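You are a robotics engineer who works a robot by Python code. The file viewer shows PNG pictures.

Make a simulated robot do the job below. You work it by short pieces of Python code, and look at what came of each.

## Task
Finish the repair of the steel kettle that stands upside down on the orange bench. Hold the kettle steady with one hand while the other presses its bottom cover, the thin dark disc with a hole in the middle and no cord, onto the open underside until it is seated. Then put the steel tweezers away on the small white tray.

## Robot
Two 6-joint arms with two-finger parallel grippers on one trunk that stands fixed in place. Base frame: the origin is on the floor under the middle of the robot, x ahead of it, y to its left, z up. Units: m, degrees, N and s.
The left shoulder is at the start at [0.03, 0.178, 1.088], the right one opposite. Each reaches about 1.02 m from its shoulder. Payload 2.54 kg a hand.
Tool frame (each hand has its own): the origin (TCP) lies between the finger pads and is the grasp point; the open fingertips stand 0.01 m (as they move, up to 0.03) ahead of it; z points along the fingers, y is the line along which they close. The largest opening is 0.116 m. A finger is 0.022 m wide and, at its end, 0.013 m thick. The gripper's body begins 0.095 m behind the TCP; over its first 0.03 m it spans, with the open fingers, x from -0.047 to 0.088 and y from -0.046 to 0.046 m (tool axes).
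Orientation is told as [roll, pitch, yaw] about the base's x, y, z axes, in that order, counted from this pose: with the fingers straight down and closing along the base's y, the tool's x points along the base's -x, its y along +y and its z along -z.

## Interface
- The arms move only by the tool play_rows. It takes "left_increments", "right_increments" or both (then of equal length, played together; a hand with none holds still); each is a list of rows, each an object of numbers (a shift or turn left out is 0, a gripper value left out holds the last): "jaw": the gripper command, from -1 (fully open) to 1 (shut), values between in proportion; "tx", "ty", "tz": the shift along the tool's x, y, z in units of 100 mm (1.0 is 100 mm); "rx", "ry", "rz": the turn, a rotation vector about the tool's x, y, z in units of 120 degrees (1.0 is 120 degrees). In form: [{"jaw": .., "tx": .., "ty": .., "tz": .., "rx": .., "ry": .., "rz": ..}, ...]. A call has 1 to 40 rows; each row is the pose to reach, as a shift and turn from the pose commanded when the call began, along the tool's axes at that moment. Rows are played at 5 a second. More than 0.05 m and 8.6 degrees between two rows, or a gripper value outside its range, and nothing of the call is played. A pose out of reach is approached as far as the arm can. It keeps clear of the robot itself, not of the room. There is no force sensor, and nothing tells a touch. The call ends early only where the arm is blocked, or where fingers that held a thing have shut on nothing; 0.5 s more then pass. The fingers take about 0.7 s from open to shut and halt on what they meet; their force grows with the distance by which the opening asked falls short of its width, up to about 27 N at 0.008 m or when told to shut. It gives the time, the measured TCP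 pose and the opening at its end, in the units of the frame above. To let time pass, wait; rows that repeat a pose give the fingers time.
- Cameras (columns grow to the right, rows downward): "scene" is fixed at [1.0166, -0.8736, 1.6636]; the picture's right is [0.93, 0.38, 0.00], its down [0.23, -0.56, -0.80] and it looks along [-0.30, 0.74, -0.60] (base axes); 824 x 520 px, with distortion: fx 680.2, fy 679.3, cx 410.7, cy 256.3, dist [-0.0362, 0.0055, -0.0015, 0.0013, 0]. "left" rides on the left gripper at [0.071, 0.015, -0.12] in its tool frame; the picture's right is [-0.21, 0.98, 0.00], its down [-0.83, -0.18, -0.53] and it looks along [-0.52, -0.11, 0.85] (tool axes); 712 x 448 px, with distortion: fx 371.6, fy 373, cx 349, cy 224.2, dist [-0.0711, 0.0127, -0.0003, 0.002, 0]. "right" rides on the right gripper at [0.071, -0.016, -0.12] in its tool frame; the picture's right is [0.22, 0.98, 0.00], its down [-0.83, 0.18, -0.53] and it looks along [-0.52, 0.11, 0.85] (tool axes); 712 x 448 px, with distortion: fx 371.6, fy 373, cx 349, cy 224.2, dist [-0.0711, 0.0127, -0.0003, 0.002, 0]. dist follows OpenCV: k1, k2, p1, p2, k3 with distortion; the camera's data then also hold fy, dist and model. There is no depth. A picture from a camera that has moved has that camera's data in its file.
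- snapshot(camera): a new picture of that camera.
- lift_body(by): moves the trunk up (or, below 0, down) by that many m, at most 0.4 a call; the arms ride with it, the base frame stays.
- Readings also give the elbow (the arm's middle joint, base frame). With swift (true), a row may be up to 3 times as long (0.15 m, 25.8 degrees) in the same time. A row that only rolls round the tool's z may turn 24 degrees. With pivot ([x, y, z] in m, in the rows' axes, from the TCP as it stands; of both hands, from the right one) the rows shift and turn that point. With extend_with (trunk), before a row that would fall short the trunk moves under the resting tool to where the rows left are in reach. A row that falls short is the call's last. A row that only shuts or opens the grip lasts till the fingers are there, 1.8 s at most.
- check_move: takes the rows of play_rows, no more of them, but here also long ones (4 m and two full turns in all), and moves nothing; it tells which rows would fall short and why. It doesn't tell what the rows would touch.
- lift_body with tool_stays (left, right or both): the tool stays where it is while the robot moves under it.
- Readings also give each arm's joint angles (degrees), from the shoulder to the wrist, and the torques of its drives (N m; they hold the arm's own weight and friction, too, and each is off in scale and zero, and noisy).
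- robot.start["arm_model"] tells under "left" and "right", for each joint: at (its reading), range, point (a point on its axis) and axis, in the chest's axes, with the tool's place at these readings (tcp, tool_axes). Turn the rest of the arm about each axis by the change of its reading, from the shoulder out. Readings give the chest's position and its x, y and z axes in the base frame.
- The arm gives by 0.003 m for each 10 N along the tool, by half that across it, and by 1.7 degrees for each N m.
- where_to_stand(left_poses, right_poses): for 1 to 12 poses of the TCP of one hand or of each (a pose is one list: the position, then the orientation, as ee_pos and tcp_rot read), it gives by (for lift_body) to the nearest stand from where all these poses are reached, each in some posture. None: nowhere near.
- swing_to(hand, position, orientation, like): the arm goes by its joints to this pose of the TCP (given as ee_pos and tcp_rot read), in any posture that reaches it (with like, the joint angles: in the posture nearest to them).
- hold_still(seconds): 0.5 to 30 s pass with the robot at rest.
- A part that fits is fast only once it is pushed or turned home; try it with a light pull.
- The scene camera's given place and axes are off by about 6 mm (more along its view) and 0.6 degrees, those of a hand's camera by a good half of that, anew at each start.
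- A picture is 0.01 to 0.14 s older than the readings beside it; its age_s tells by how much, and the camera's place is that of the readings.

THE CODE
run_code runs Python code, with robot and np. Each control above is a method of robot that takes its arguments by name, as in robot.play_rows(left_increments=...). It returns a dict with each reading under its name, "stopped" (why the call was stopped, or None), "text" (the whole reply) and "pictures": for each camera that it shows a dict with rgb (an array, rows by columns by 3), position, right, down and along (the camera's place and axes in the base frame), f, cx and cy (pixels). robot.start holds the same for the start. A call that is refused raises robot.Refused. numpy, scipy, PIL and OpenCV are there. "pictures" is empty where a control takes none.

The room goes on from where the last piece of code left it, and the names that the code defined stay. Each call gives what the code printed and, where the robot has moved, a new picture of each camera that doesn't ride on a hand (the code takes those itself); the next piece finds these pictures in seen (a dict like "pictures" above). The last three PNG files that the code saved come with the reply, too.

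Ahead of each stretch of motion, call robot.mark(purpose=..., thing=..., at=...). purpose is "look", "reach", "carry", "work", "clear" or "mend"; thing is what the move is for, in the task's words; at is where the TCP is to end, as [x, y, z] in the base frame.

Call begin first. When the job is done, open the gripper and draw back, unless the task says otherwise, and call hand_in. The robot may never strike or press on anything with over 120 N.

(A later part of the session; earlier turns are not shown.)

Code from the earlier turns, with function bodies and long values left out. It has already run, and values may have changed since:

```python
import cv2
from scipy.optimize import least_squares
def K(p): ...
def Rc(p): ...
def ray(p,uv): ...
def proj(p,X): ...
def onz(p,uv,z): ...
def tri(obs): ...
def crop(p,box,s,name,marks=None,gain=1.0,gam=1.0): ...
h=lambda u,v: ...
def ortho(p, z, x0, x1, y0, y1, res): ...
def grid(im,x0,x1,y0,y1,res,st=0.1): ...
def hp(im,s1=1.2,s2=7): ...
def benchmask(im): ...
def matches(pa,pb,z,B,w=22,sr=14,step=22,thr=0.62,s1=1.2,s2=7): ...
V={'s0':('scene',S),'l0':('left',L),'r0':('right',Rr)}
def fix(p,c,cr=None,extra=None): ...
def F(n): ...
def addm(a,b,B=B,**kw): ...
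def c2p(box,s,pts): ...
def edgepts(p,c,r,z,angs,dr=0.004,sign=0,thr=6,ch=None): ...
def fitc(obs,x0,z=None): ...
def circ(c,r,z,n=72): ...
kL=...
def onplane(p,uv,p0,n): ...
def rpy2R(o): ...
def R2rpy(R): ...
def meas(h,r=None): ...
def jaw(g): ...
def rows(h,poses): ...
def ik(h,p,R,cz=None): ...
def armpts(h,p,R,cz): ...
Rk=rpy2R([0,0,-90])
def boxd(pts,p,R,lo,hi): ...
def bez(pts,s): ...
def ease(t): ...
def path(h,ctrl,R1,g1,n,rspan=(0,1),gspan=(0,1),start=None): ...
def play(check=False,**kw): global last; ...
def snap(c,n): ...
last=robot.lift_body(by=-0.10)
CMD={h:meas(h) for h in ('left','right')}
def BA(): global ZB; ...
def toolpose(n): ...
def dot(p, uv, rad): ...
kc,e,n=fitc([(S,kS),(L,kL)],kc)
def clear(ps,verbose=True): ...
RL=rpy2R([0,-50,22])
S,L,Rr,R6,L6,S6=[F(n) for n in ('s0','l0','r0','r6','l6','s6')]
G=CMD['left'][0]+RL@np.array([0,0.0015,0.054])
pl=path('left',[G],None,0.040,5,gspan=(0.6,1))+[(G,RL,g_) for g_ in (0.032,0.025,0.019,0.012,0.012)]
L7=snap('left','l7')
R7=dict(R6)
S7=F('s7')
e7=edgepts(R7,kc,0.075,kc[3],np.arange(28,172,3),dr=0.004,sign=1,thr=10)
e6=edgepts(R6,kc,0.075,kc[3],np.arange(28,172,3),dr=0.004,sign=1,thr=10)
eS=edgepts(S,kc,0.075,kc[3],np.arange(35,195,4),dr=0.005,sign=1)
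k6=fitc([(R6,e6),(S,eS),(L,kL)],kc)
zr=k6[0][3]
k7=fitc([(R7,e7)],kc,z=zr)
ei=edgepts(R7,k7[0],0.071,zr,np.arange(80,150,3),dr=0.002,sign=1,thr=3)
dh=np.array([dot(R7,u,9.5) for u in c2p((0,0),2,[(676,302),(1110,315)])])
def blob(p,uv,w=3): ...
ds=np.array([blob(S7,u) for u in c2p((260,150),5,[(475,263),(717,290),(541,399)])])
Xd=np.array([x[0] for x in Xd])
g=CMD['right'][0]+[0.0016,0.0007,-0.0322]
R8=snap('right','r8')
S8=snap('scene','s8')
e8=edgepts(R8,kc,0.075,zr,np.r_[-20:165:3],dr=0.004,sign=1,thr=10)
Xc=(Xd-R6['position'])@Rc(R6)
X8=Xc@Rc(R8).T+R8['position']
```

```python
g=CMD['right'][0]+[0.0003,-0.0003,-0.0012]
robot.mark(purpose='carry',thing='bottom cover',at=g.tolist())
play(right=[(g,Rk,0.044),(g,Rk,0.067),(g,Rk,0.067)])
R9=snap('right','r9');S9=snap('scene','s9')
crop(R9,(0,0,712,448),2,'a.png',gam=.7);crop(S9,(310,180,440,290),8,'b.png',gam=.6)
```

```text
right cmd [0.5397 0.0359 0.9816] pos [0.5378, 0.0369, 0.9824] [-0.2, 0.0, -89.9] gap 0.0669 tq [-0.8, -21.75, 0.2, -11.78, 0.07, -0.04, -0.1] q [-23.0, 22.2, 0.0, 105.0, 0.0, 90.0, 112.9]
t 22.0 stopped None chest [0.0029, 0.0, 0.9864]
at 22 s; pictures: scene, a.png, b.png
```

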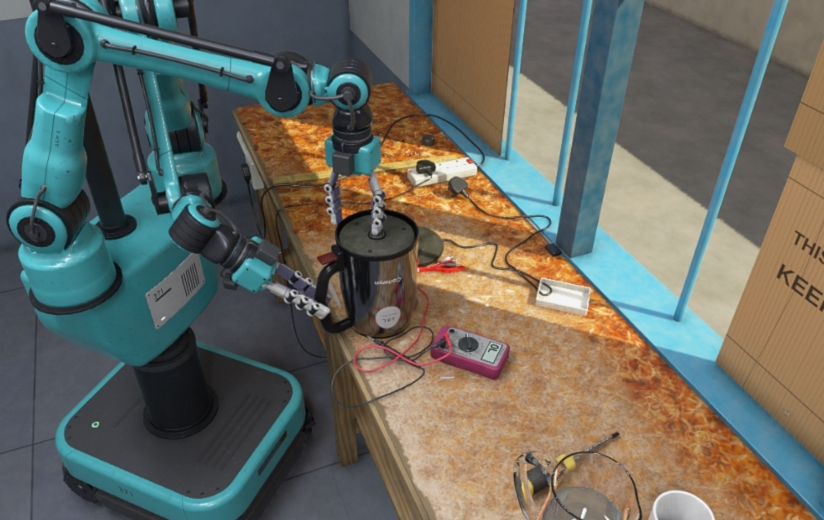

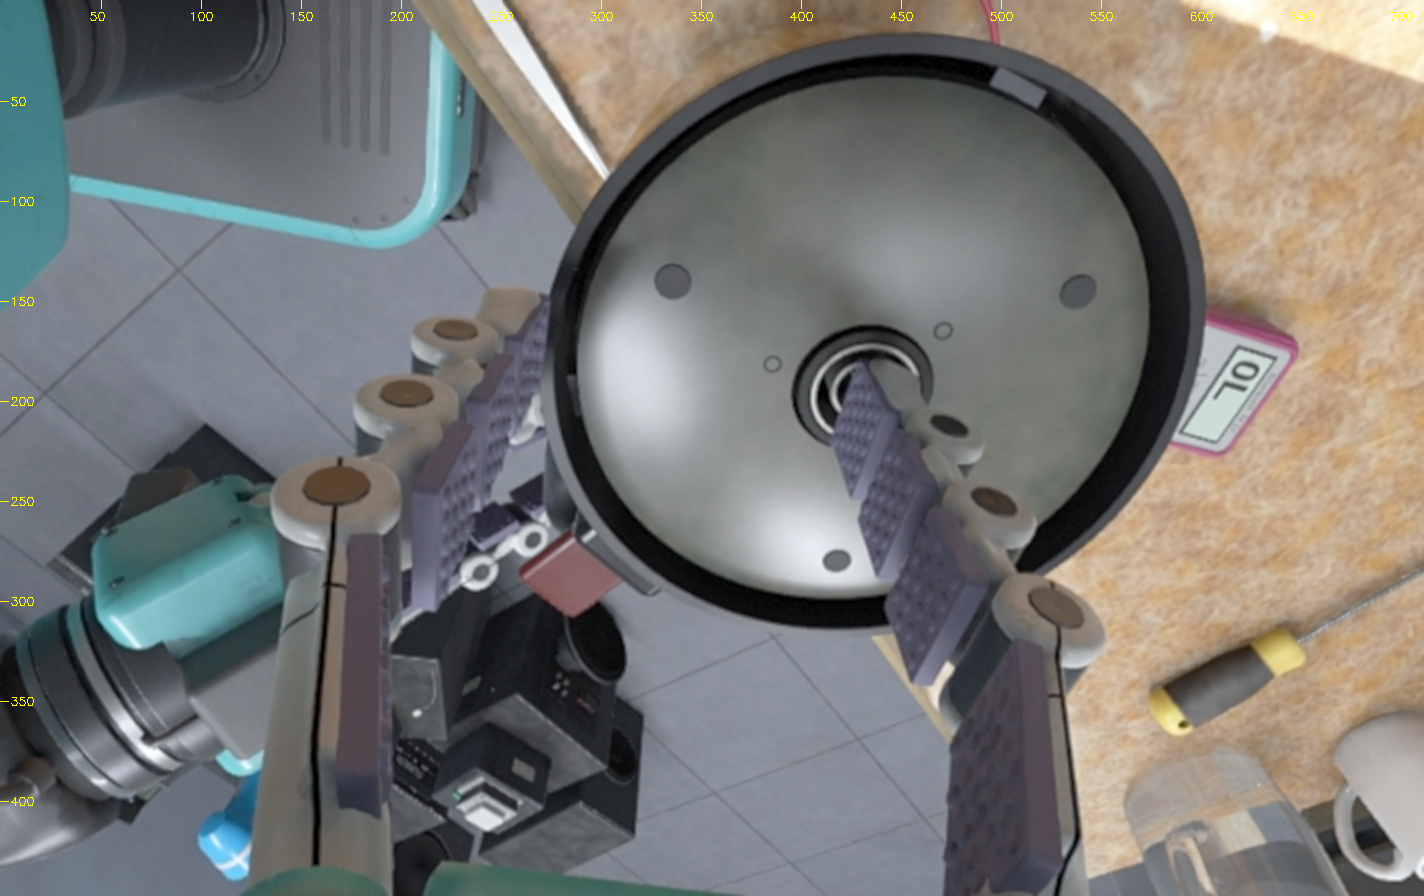

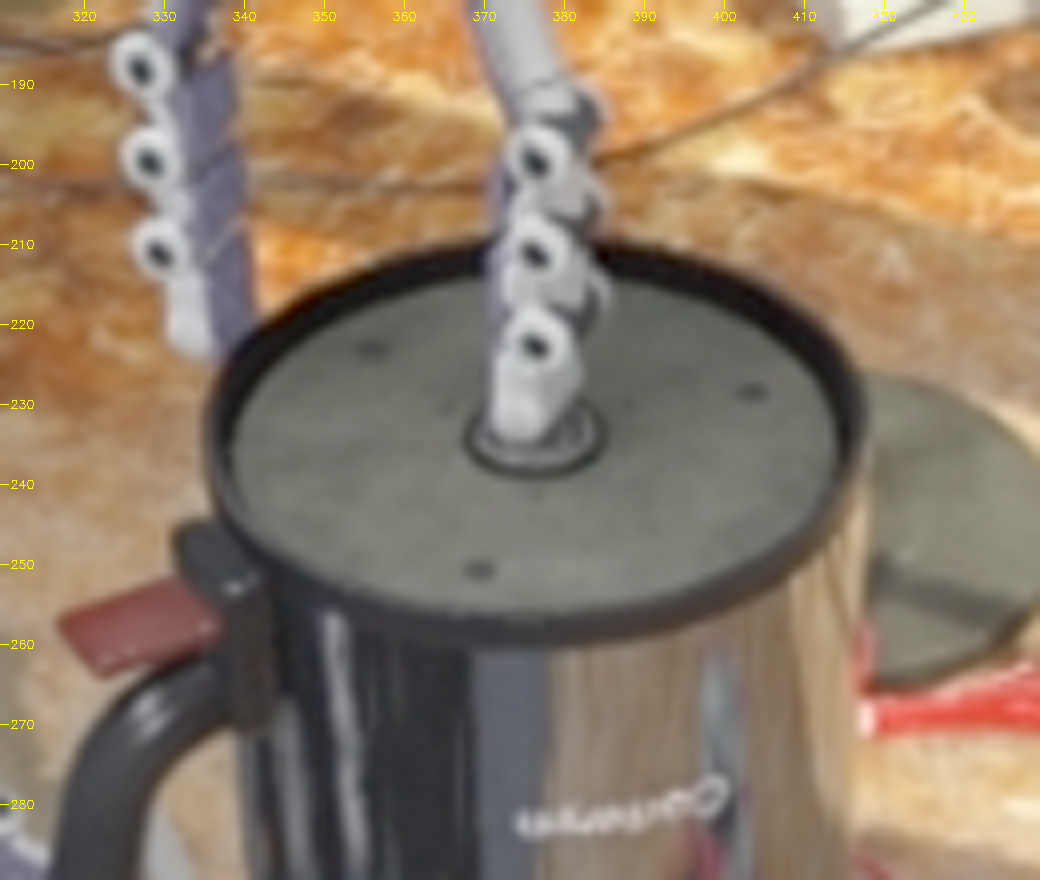

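```python
def cover(pR,pS,uvR,rads,uvS):
    e=edgepts(pR,kc,0.075,0.9515,np.r_[-20:165:3],dr=0.004,sign=1,thr=10)
    # rim centre and height with known radius
    f=least_squares(lambda x:(np.linalg.norm(onz(pR,e,x[2])[:,:2]-x[:2],axis=1)-0.0756)*1000,[*kc[:2],.9515],loss='soft_l1',f_scale=.2,x_scale=.001).x
    d=np.array([dot(pR,u,r) for u,r in zip(uvR,rads)]); rs=ray(pR,d); side=0.05155*np.sqrt(3)
    s0=(0.945-pR['position'][2])/rs[:,2]
    def res(s): X=rs*s[:,None]; return np.linalg.norm(X-np.roll(X,1,0),axis=1)-side
    s=least_squares(lambda s:res(s)*1000,s0,x_scale=.001).x; X=pR['position']+rs*s[:,None]
    zl_=least_squares(lambda z:res((z[0]-pR['position'][2])/rs[:,2])*1000,[.945],x_scale=.001)
    print('rim',f,'\ndots rel rim mm',(X-f)*1000,'centre',(X.mean(0)-f)*1000,'level fit',(zl_.x[0]-f[2])*1000,zl_.fun)
    ds=np.array([blob(pS,u) for u in uvS]); print('scene dots',ds,ds.mean(0)); print([tri([(pR,a),(pS,b)])[0] for a,b in zip(d,ds)])
    return X,f
uvS=c2p((310,180),8,[(372,349),(752,391),(480,570)])
X9,f9=cover(R9,S9,c2p((0,0),2,[(672,281),(1078,291),(837,561)]),(9,9,6.3),uvS)
print('lug',tri([(R9,c2p((0,0),2,[(1019,87)])[0]),(R6,c2p((0,0),2,[(975,70)])[0])]))
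crop(R9,(460,10,560,90),10,'a.png',gam=.5);crop(R6,(440,0,540,80),10,'b.png',gam=.5);crop(R9,(250,160,330,240),10,'c.png',gam=.5)
```

```text
rim [0.579  0.0364 0.9503] 
dots rel rim mm [[-49.6442  16.9315  -4.6057]
 [ 37.878   34.5951  -4.8549]
 [  9.4147 -50.0328  -4.4429]] centre [-0.7838  0.4979 -4.6345] level fit -4.539774871895386 [ 0.1025 -0.1726  0.0696]
scene dots [[355.2024 222.5119]
 [403.5305 228.4759]
 [369.4531 250.7727]] [376.062  233.9202]
[array([0.5282, 0.0536, 0.9478]), array([0.6157, 0.0713, 0.9472]), array([ 0.5876, -0.013 ,  0.9469])]
lug (array([0.5847, 0.106 , 0.9498]), [array([-0.4,  0.9]), array([ 0.3, -0.7])])
at 22 s; pictures: a.png, b.png, c.png
```

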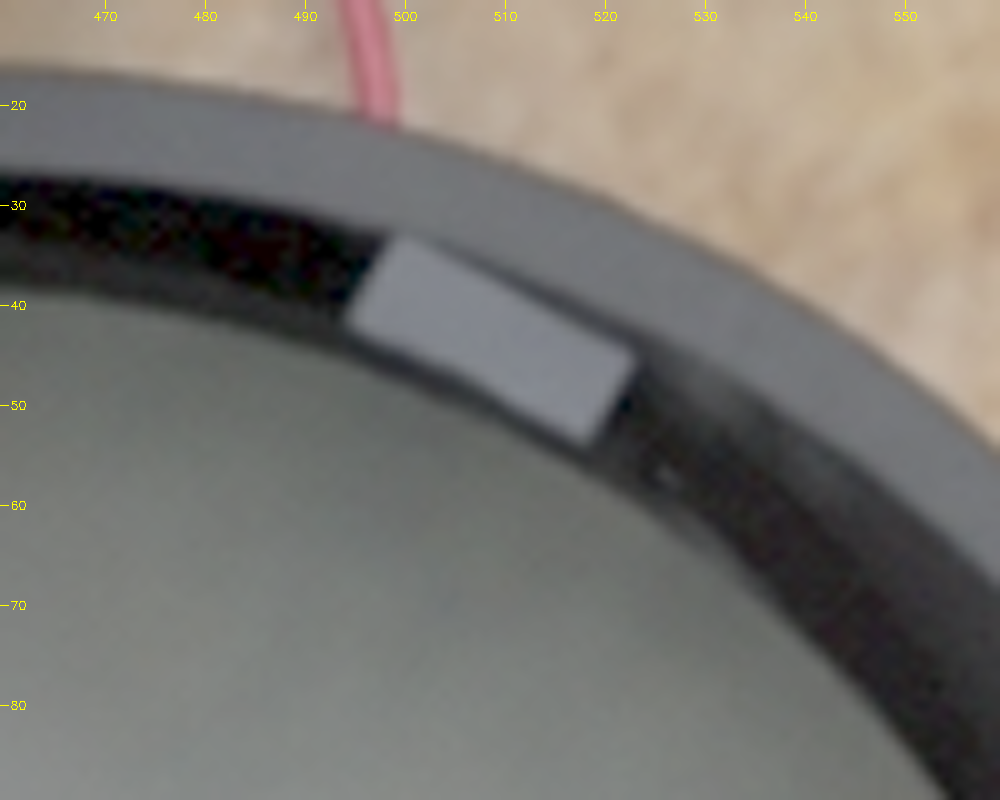

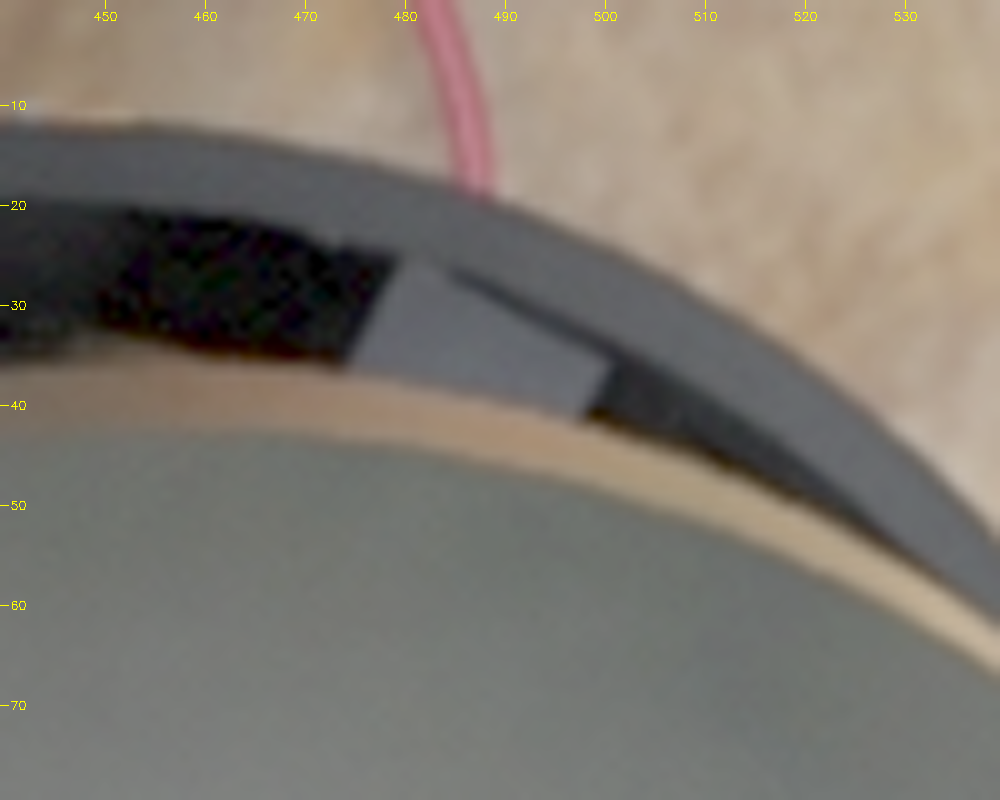

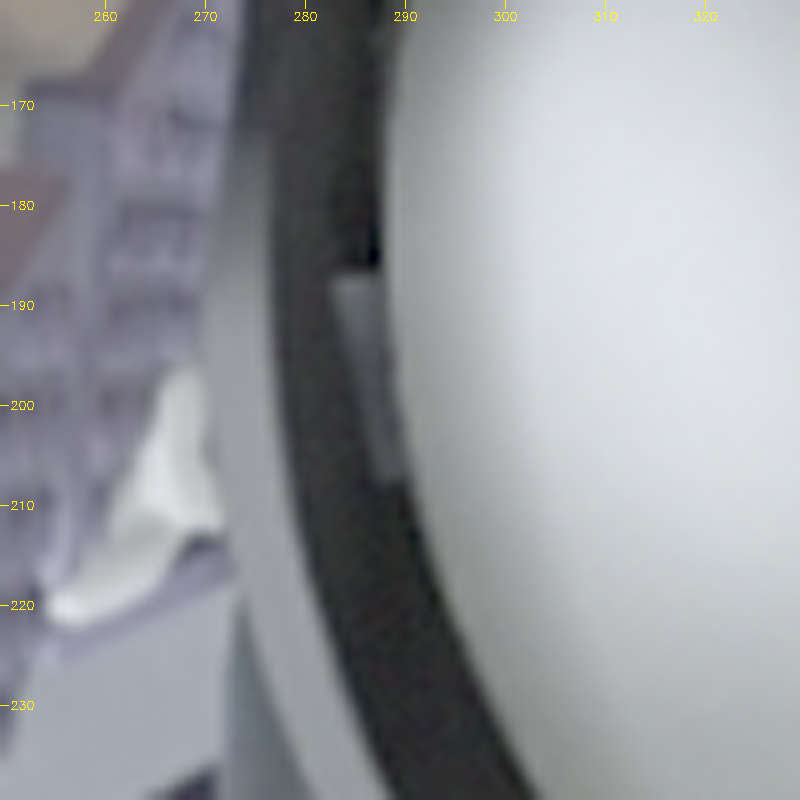

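```python
p0=CMD['right'][0].copy(); pc=p0+[0.0395,0.0012,-0.002]
robot.mark(purpose='work',thing='bottom cover',at=[float(pc[0]),float(pc[1]),0.967])
pr=path('right',[p0+[0,0,0.012],pc+[0,0,0.018],pc],None,0.046,6,gspan=(0.2,0.6))
pr+=[(np.array([pc[0],pc[1],z]),Rk,0.046) for z in (0.977,0.974,0.971,0.9685,0.967)]
play(right=pr); print(last['left_ee_pos'],last['left_finger_gap'])
R10=snap('right','r10');S10=snap('scene','s10')
crop(R10,(0,0,712,448),2,'a.png',gam=.7);crop(S10,(310,180,440,290),8,'b.png',gam=.6)
print(np.array([blob(S10,u) for u in uvS]))
```

```text
right cmd [0.5792 0.0371 0.967 ] pos [0.5768, 0.0381, 0.9779] [0.5, 0.1, -90.0] gap 0.0471 tq [-0.9, -20.69, 0.27, -3.67, 0.37, 0.71, -0.15] q [-21.6, 28.1, 0.0, 103.5, -0.1, 89.5, 111.5]
t 24.5 stopped None chest [0.0019, -0.0005, 0.9855]
[0.4962, -0.0642, 0.8481] 0.0246
[[354.8101 223.1245]
 [404.0497 229.0807]
 [369.6841 251.7038]]
at 24 s; pictures: scene, a.png, b.png
```

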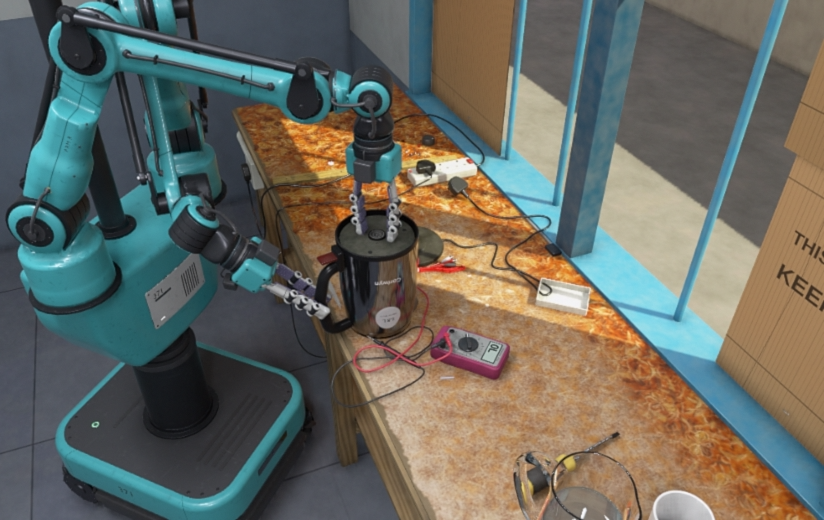

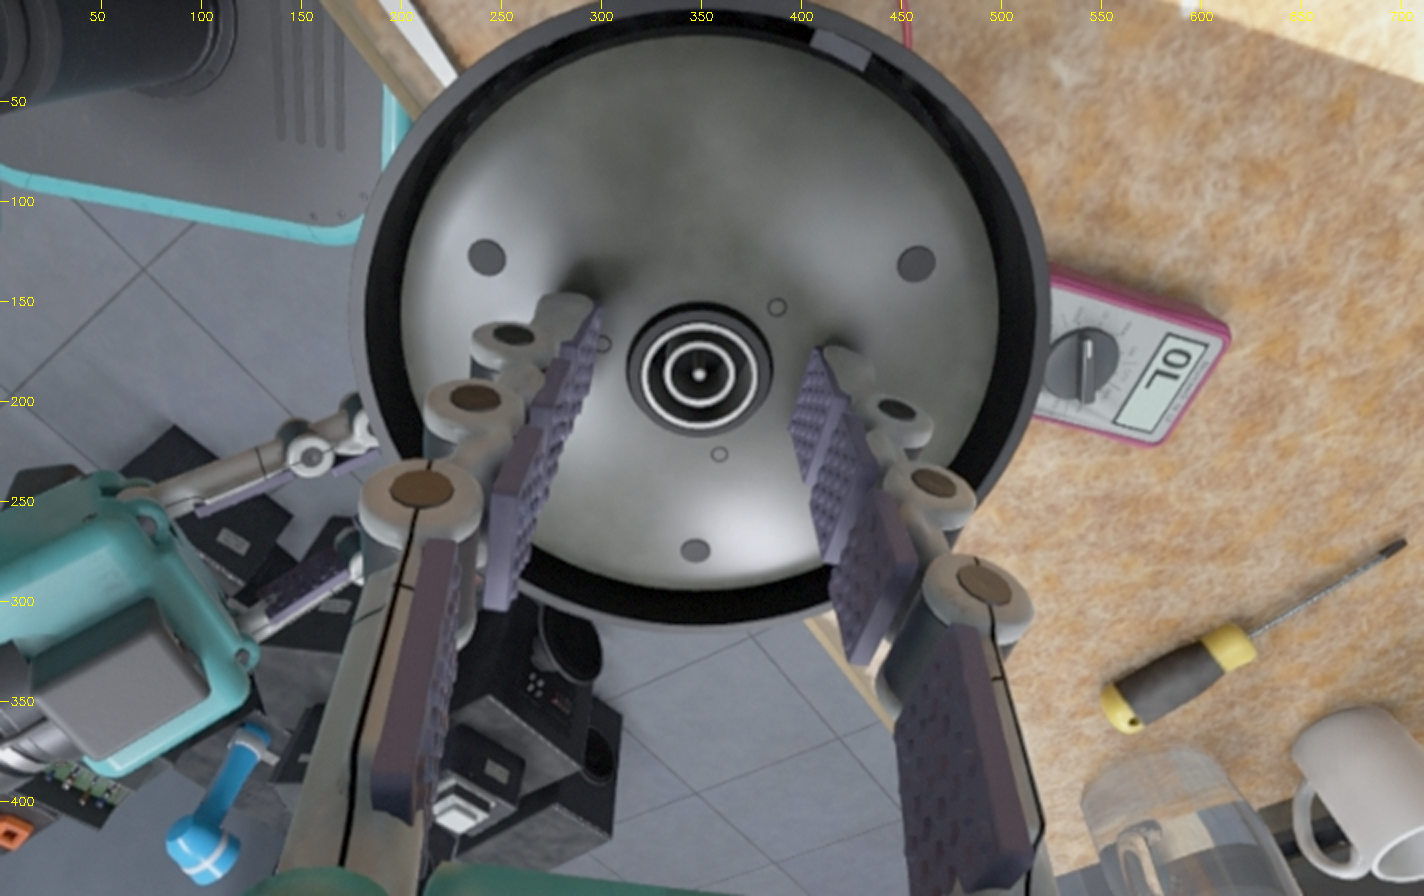

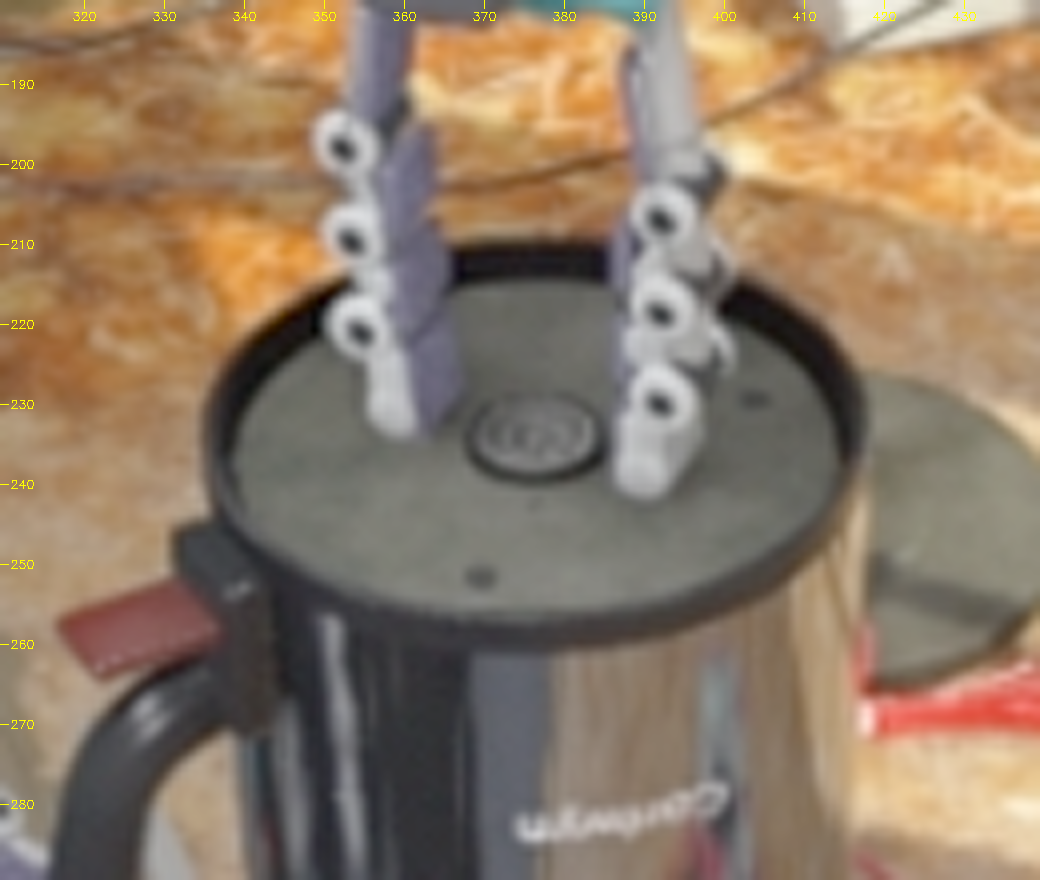

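```python
X10,f10=cover(R10,S10,c2p((0,0),2,[(487,257),(917,263),(695,551)]),(9,9,6.5),uvS+[0,.7])
from scipy.ndimage import shift as ndshift
def shift_between(a,b,box):
    x0,y0,x1,y1=box; A=a['rgb'].astype(np.float32).mean(2);Bb=b['rgb'].astype(np.float32).mean(2)
    w=np.array([[1,0,x0],[0,1,y0]],np.float32)
    cc,w=cv2.findTransformECC(A[y0:y1,x0:x1].copy(),Bb,w,cv2.MOTION_TRANSLATION,(3,100,1e-6),None,1); return w[:,2]-[x0,y0],cc
print('logo',shift_between(S9,S10,(372,274,404,288)),'lever',shift_between(S9,S10,(314,244,345,268)),'dot',shift_between(S9,S10,(365,247,374,254)),'dot2',shift_between(S9,S10,(400,225,408,233)))
```

```text
rim [0.5783 0.0361 0.9487] 
dots rel rim mm [[-50.0249  17.5961  -3.5081]
 [ 37.5586  34.9226  -4.5737]
 [  8.7711 -49.5958  -4.2047]] centre [-1.2317  0.9743 -4.0955] level fit -4.194613733841446 [-0.1043  0.067   0.0371]
scene dots [[354.4858 224.0125]
 [403.8371 229.5081]
 [369.6841 251.7038]] [376.0024 235.0748]
[array([0.5268, 0.0529, 0.9442]), array([0.6158, 0.0713, 0.9448]), array([ 0.5873, -0.0131,  0.9448])]
logo (array([-0.2426,  0.486 ]), 0.9704310211637792) lever (array([-0.0728,  0.2818]), 0.9966163664887953) dot (array([0.3001, 0.9359]), 0.9841427021956536) dot2 (array([0.5064, 1.3008]), 0.6763495476028792)
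at 24 s; pictures: none, as the robot has not moved
```

```python
robot.mark(purpose='work',thing='bottom cover',at=[float(pc[0]),float(pc[1]),0.958])
play(right=[(np.array([pc[0],pc[1],z]),Rk,0.046) for z in (0.9645,0.962,0.9595,0.958)]); print(last['left_ee_pos'],last['left_finger_gap'])
R11=snap('right','r11');S11=snap('scene','s11')
crop(R11,(0,0,712,448),2,'a.png',gam=.7);crop(S11,(310,180,440,290),8,'b.png',gam=.6)
print('logo',shift_between(S9,S11,(372,274,404,288)),'lever',shift_between(S9,S11,(314,244,345,268)),'dot',shift_between(S10,S11,(365,248,374,255)))
for nm,b in (('conn',(328,168,372,207)),('dot1',(230,116,257,142)),('dot2',(445,118,472,145)),('dot3',(336,265,359,285)),('rimfar',(320,300,400,320)),('meter',(545,150,600,210))): print(nm,shift_between(R10,R11,b))
```

```text
right cmd [0.5792 0.0371 0.958 ] pos [0.5752, 0.0373, 0.9756] [0.8, -0.1, -89.8] gap 0.0487 tq [-1.33, -15.86, 0.18, 3.84, 0.51, 0.99, -0.09] q [-21.7, 28.3, 0.0, 103.6, -0.3, 89.4, 111.6]
t 25.7 stopped None chest [-0.0003, 0.0009, 0.9872]
[0.4962, -0.0642, 0.8481] 0.0246
logo (array([-0.2447,  0.5075]), 0.9706948068111547) lever (array([-0.0837,  0.2644]), 0.9965057496998474) dot (array([-0.0444, -0.0172]), 0.994295477390341)
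conn (array([0.5269, 0.7236]), 0.9949066866224877)
dot1 (array([0.0167, 0.823 ]), 0.9988048751058841)
dot2 (array([0.804 , 0.6025]), 0.996242359212923)
dot3 (array([0.4315, 0.59  ]), 0.997263795686822)
rimfar (array([-0.0398,  0.5382]), 0.9980983512807028)
meter (array([-0.5723, -1.0584]), 0.9957547957431961)
at 26 s; pictures: scene, a.png, b.png
```

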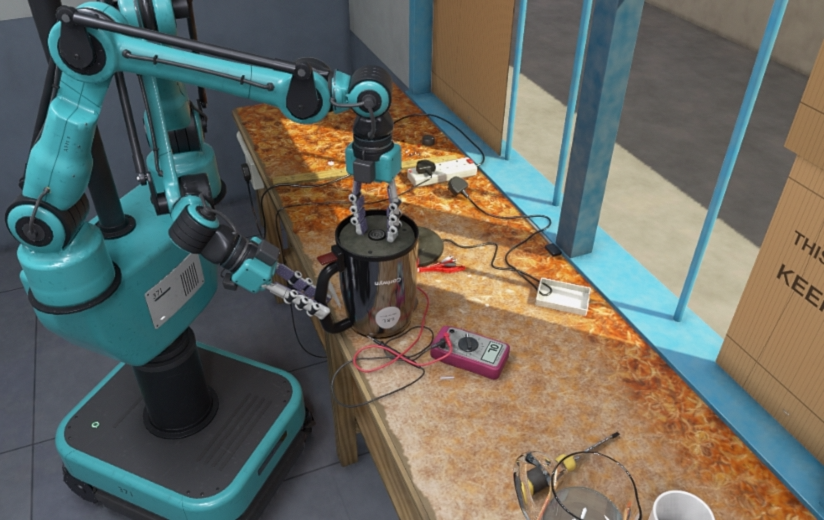

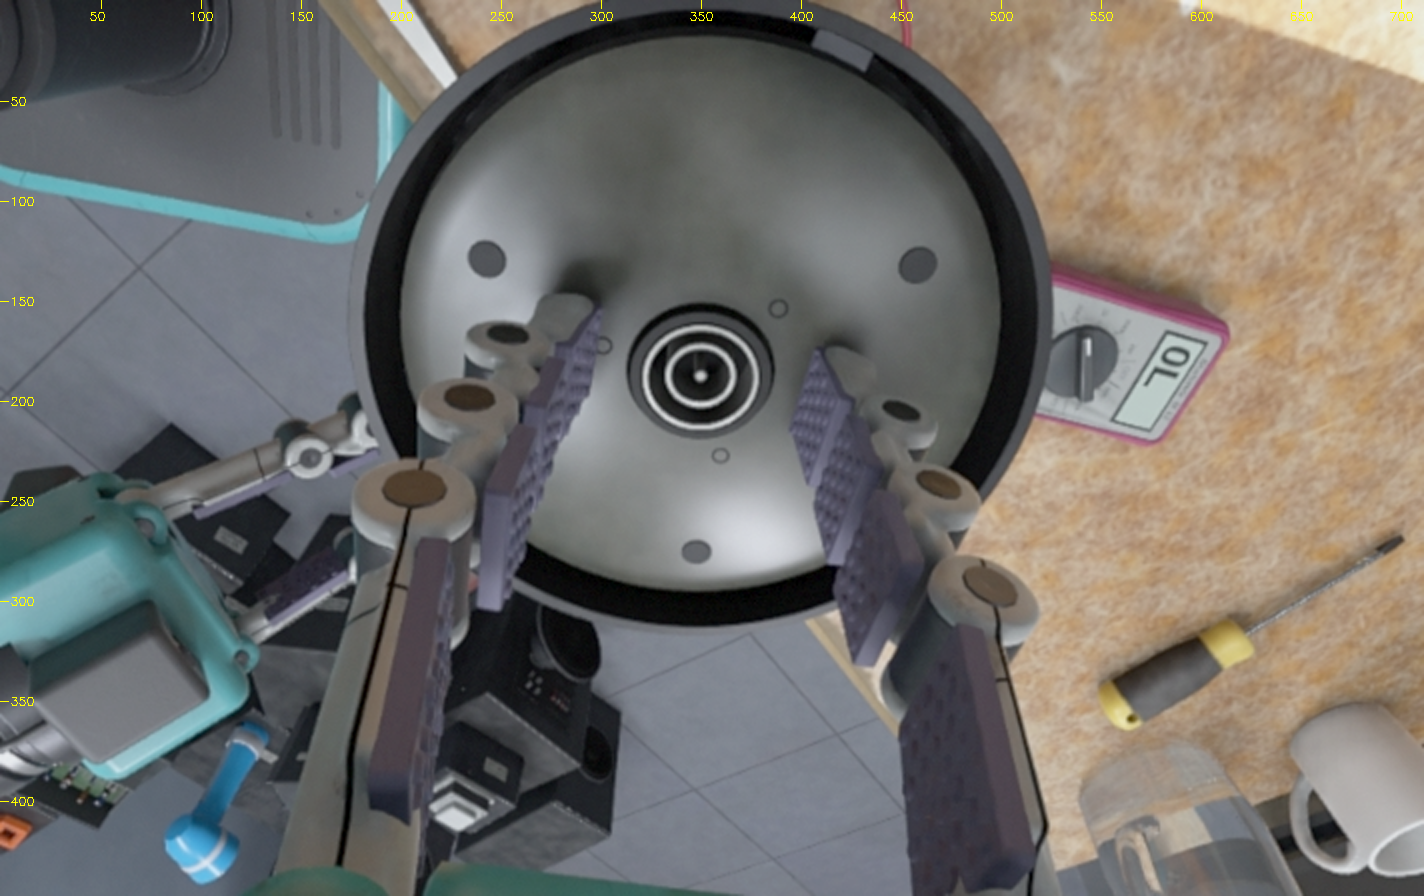

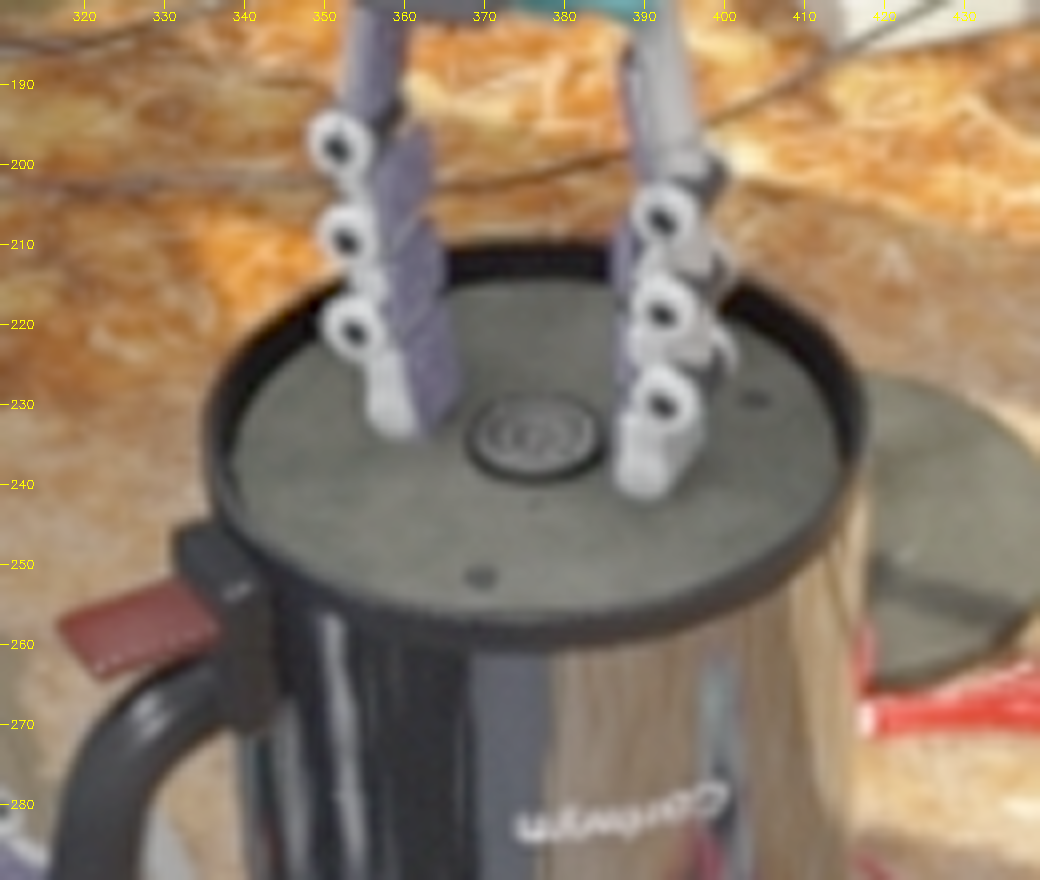

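```python
for n_ in ('r9','r10','r11'):
    addm('r6',n_,thr=0.85);addm('s0',n_,thr=0.8)
BA()
S,L,Rr,R6,R9,R10,R11=[F(n) for n in ('s0','l0','r0','r6','r9','r10','r11')]
for a,b,c in (((588,181),(499,32.7),(479.5,24.5)),((613,194),(523.3,45),(501,35.5))):
    print('lug',tri([(S,c2p((300,190),6,[a])[0]),(R6,np.array(c))]),tri([(S,c2p((300,190),6,[a])[0]),(R9,np.array(b))]))
def conn(p,uv):
    g=p['rgb'].astype(float).mean(2); x,y=np.round(uv).astype(int);w=4; a=g[y-w:y+w+1,x-w:x+w+1]; b=np.clip(a-(a.max()*.6),0,None); yy,xx=np.mgrid[y-w:y+w+1,x-w:x+w+1]; return np.array([(b*xx).sum(),(b*yy).sum()])/b.sum()
def cover2(pR,uvR,rads,angs,angs_in):
    e=edgepts(pR,[.578,.0365],0.0756,0.9515,angs,dr=0.0025,sign=1,thr=8); e=e[(e[:,1]>3)]
    ei=edgepts(pR,[.578,.0365],0.072,0.9515,angs_in,dr=0.002,sign=1,thr=6); ei=ei[(ei[:,1]>3)]
    s=least_squares(lambda x:np.r_[np.linalg.norm(onz(pR,e,x[2])[:,:2]-x[:2],axis=1)-0.0756,np.linalg.norm(onz(pR,ei,x[2])[:,:2]-x[:2],axis=1)-x[3]]*1000,[*kc[:2],.9515,.072],loss='soft_l1',f_scale=.1,x_scale=.001);f=s.x
    d=np.array([dot(pR,u,r) for u,r in zip(uvR,rads)])
    z=least_squares(lambda z:(np.linalg.norm(onz(pR,d,z[0])-np.roll(onz(pR,d,z[0]),1,0),axis=1)-0.05155*np.sqrt(3))*1000,[.945],x_scale=.001)
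    X=onz(pR,d,z.x[0]); print('rim',f,len(e),len(ei),np.median(abs(s.fun)).round(2),'cover rel mm',(X.mean(0)-f[:3])*1000,z.fun,'ang',np.degrees(np.arctan2(*(X[1]-X[0])[1::-1])))
    return X,f,e,ei
o9=cover2(R9,c2p((0,0),2,[(672,281),(1078,291),(837,561)]),(9,9,6.3),np.r_[-40:140:3],np.r_[-40:140:3,-170:-75:3])
o10=cover2(R10,c2p((0,0),2,[(487,257),(917,263),(695,551)]),(9,9,6.5),np.r_[-18:140:3],np.r_[-18:180:3,-125:-55:3])
o11=cover2(R11,c2p((0,0),2,[(487,259),(918,264),(696,552)]),(9,9,6.5),np.r_[-18:140:3],np.r_[-18:180:3,-125:-55:3])
cn=conn(R11,(349.8,187.5)); print('conn',tri([(R11,cn),(F('s11'),c2p((310,180),8,[(534,434)])[0])]))
X,f=o11[:2]
crop(R11,(160,0,540,330),3,'a.png',gam=.6,marks=np.vstack([o11[2],o11[3]]));crop(R11,(295,135,405,235),9,'b.png',gam=.5);crop(S,(360,210,420,255),16,'c.png',gam=.5)
```

```text
r6 r9 75 [-0.3852  0.5969  0.    ]
s0 r9 44 [-0.4447  0.5122  0.    ]
r6 r10 99 [-0.7943  1.0055  0.    ]
s0 r10 70 [-0.7978  1.0028  0.    ]
r6 r11 91 [-0.7152  0.8722  0.    ]
s0 r11 69 [-0.7264  0.8749  0.    ]
ZB 0.7472539806235604 +- 0.0012120840080070085 cost 239.25256020881147
scene [ 2.031  -7.2221 17.7546] [-0.6156 -0.1014 -0.4262] sd [1.3296 1.0979 1.9799]
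left [-0.1925  2.3469  5.6139] [-0.1252  0.3358 -0.1253] sd [0.9309 1.0696 1.026 ]
right [ 0.1696 -0.7613  1.086 ] [ 0.1223 -0.1069 -0.0036] sd [0.5796 0.8318 1.0399]
l0 [-0.5246  0.7068 -0.0244] [-0.0648 -0.0205 -0.0269]
r0 [ 0.0977  0.5876 -0.9275] [-0.022  -0.097  -0.0039]
l1 [ 1.2586 -0.2838  0.7213] [ 0.035   0.0945 -0.022 ]
r1 [-1.017  -0.2592  0.7396] [ 0.0124 -0.01   -0.0543]
r2 [-0.7134  0.5918 -1.0457] [-0.0081  0.0019  0.0096]
r3 [ 0.2695 -0.5878 -0.1258] [0.0112 0.0323 0.0801]
r6 [0.4031 0.0456 0.028 ] [ 0.0008  0.0123 -0.0522]
l6 [ 0.5806 -0.3624 -0.7073] [0.0039 0.0046 0.0203]
r9 [-1.1766  0.0617  0.5481] [0.0214 0.0626 0.036 ]
r10 [ 0.8598 -0.2614  0.2482] [-0.0289 -0.0523 -0.0134]
r11 [ 0.0341 -0.6955  0.4357] [ 0.0402  0.0259 -0.0028]
[('s0', 'l0', 0.13), ('s0', 'r0', 0.11), ('l0', 'r0', 0.12), ('s0', 'l1', 0.12), ('l0', 'l1', 0.07), ('s0', 'r1', 0.07), ('r1', 'l1', 0.08), ('s0', 'r2', 0.2), ('r0', 'r2', 0.22), ('r2', 'r3', 0.03), ('s0', 'r3', 0.24), ('s0', 'r6', 0.08), ('l0', 'r6', 0.07), ('r0', 'r6', 0.11), ('r0', 'l6', 0.43), ('s0', 'l6', 0.57), ('r6', 'r9', 0.07), ('s0', 'r9', 0.09), ('r6', 'r10', 0.05), ('s0', 'r10', 0.09), ('r6', 'r11', 0.05), ('s0', 'r11', 0.08)]
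lug (array([0.586 , 0.1096, 0.9339]), [array([-0.5,  0.2]), array([ 2.3, -0.8])]) (array([0.586 , 0.1095, 0.9339]), [array([-0.6,  0.2]), array([ 3. , -1.1])])
lug (array([0.597 , 0.1068, 0.9342]), [array([ 0.1, -0. ]), array([-0.4,  0.1])]) (array([0.5968, 0.1069, 0.934 ]), [array([-0.,  0.]), array([ 0.1, -0. ])])
rim [0.578  0.0365 0.9512 0.0722] 57 90 0.04 cover rel mm [-0.681   0.3453 -4.756 ] [ 0.0904 -0.1374  0.0466] ang 11.432410915425672
rim [0.578  0.036  0.951  0.0723] 41 88 0.05 cover rel mm [-0.1682  0.4861 -5.9958] [-0.1001  0.051   0.0489] ang 11.39728886295
rim [0.5781 0.0359 0.951  0.0722] 41 86 0.05 cover rel mm [-0.1389  0.4991 -6.0553] [-0.0456  0.0196  0.026 ] ang 11.376633154710989
conn (array([0.5775, 0.037 , 0.9473]), [array([-0.6,  0.1]), array([0.1, 0. ])])
at 26 s; pictures: a.png, b.png, c.png
```

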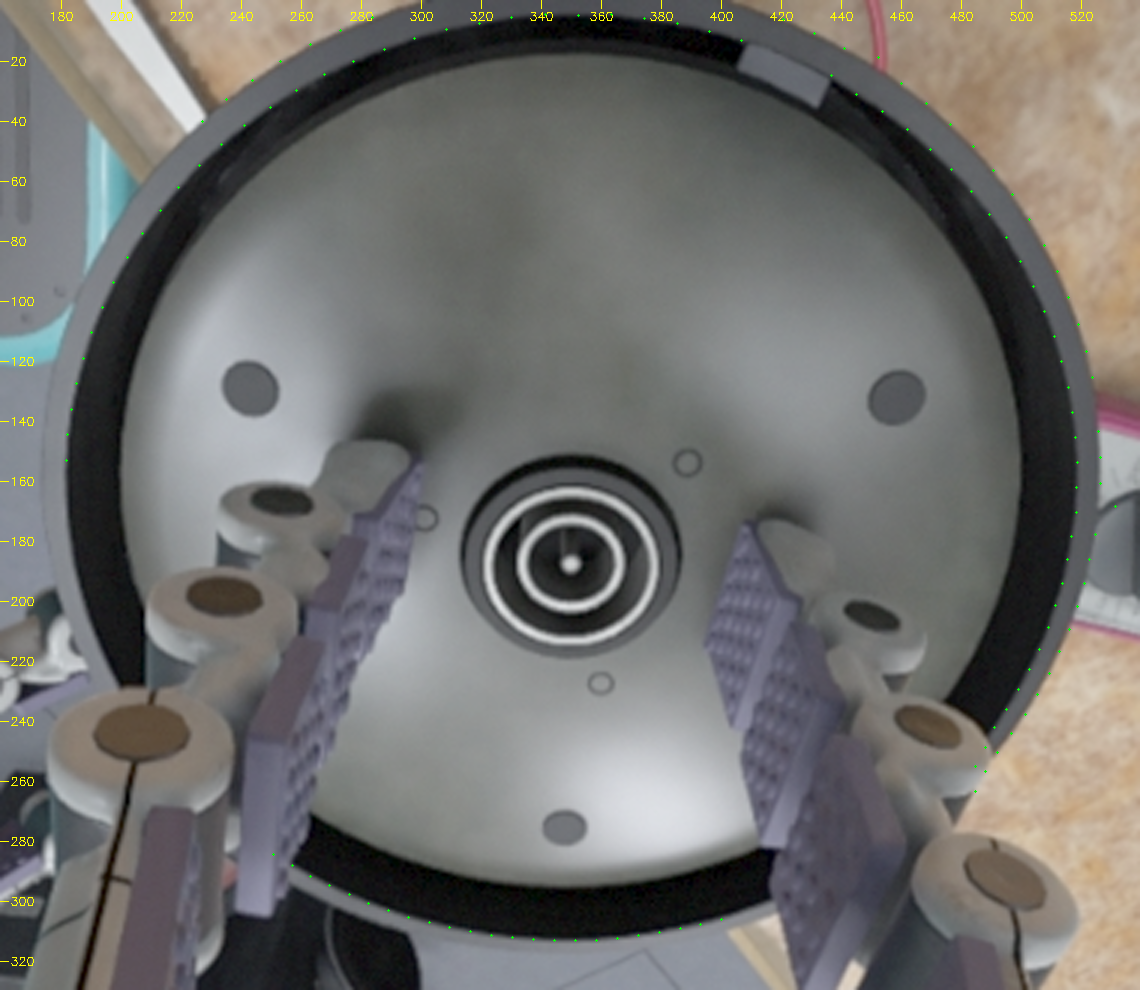

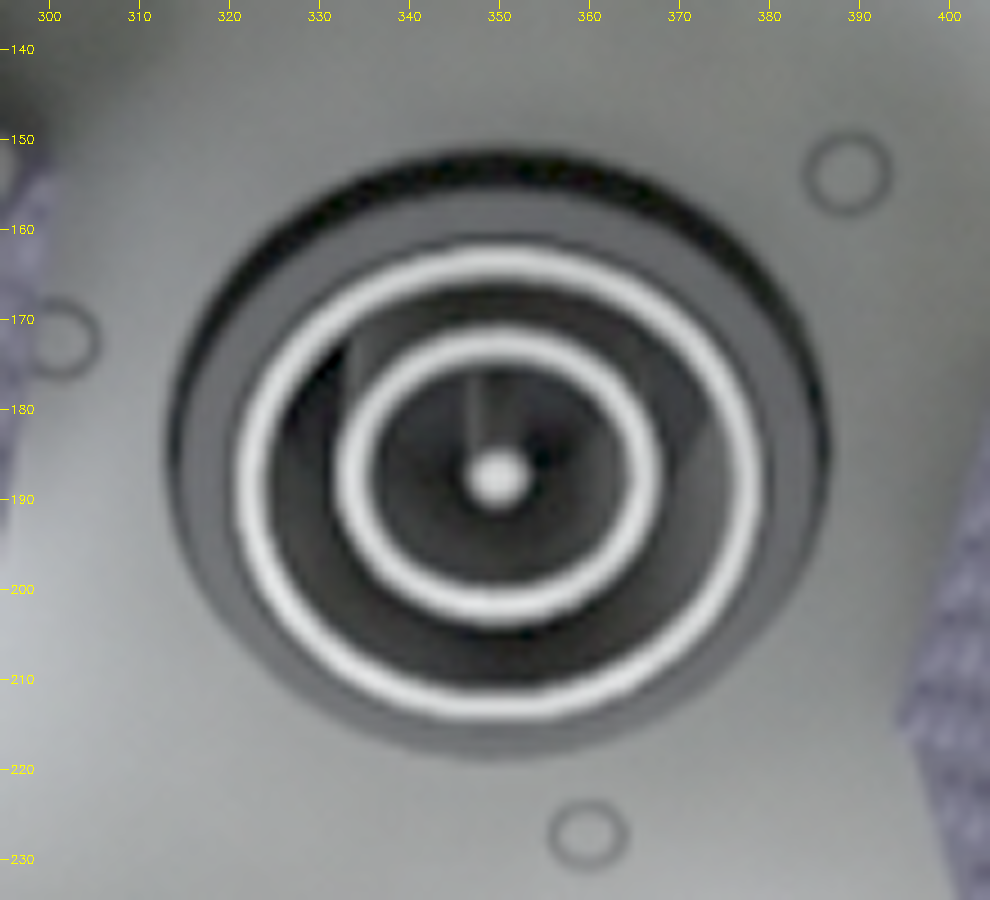

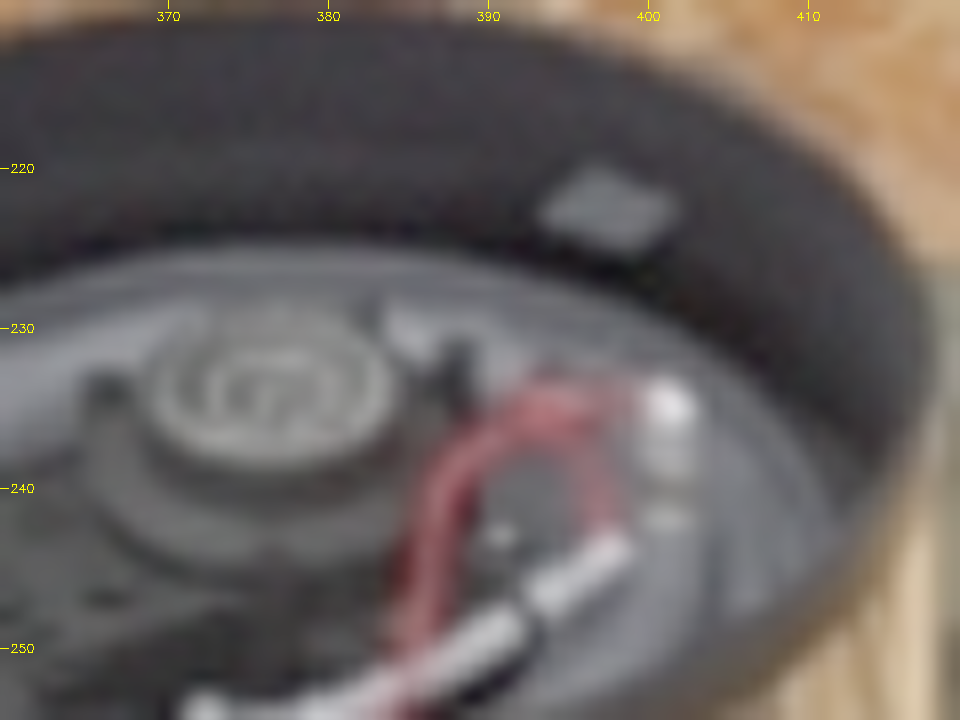

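```python
g=np.array([pc[0],pc[1],0.995])
robot.mark(purpose='clear',thing='bottom cover',at=g.tolist())
play(right=path('right',[g],None,None,5))
snap('right','r12');S12=snap('scene','s12')
addm('r6','r12',thr=0.85);addm('s0','r12',thr=0.8)
import io,contextlib
with contextlib.redirect_stdout(io.StringIO()): BA()
R12=F('r12')
o12=cover2(R12,proj(R12,o11[0]),(8.3,8.3,6.2),np.r_[-18:140:3],np.r_[-18:180:3,-125:-55:3])
print('logo',shift_between(S9,S12,(372,274,404,288)),'lever',shift_between(S9,S12,(314,244,345,268)),'dot',shift_between(S10,S12,(365,248,374,255)))
crop(R12,(160,0,540,330),3,'a.png',gam=.6);crop(S12,(310,180,440,290),8,'b.png',gam=.6)
```

```text
right cmd [0.5792 0.0371 0.995 ] pos [0.5781, 0.0382, 0.9964] [0.0, -0.3, -89.9] gap 0.0457 tq [-0.55, -23.59, 0.16, -12.36, 0.13, -0.01, -0.12] q [-21.8, 27.8, 0.0, 99.9, -0.3, 90.0, 111.7]
t 27.2 stopped None chest [0.0024, -0.001, 0.9865]
r6 r12 97 [ 0.2441 -0.3573  0.    ]
s0 r12 82 [ 0.1554 -0.2044  0.    ]
rim [0.5776 0.0363 0.9512 0.0722] 38 84 0.04 cover rel mm [-0.1227  0.5728 -5.8459] [-0.0062 -0.0665  0.0727] ang 11.322548618105388
logo (array([-0.253 ,  0.1099]), 0.9879733961521922) lever (array([-0.2306,  0.0315]), 0.9978495182099406) dot (array([-0.304 , -0.3709]), 0.9847920585932953)
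at 27 s; pictures: scene, a.png, b.png
```

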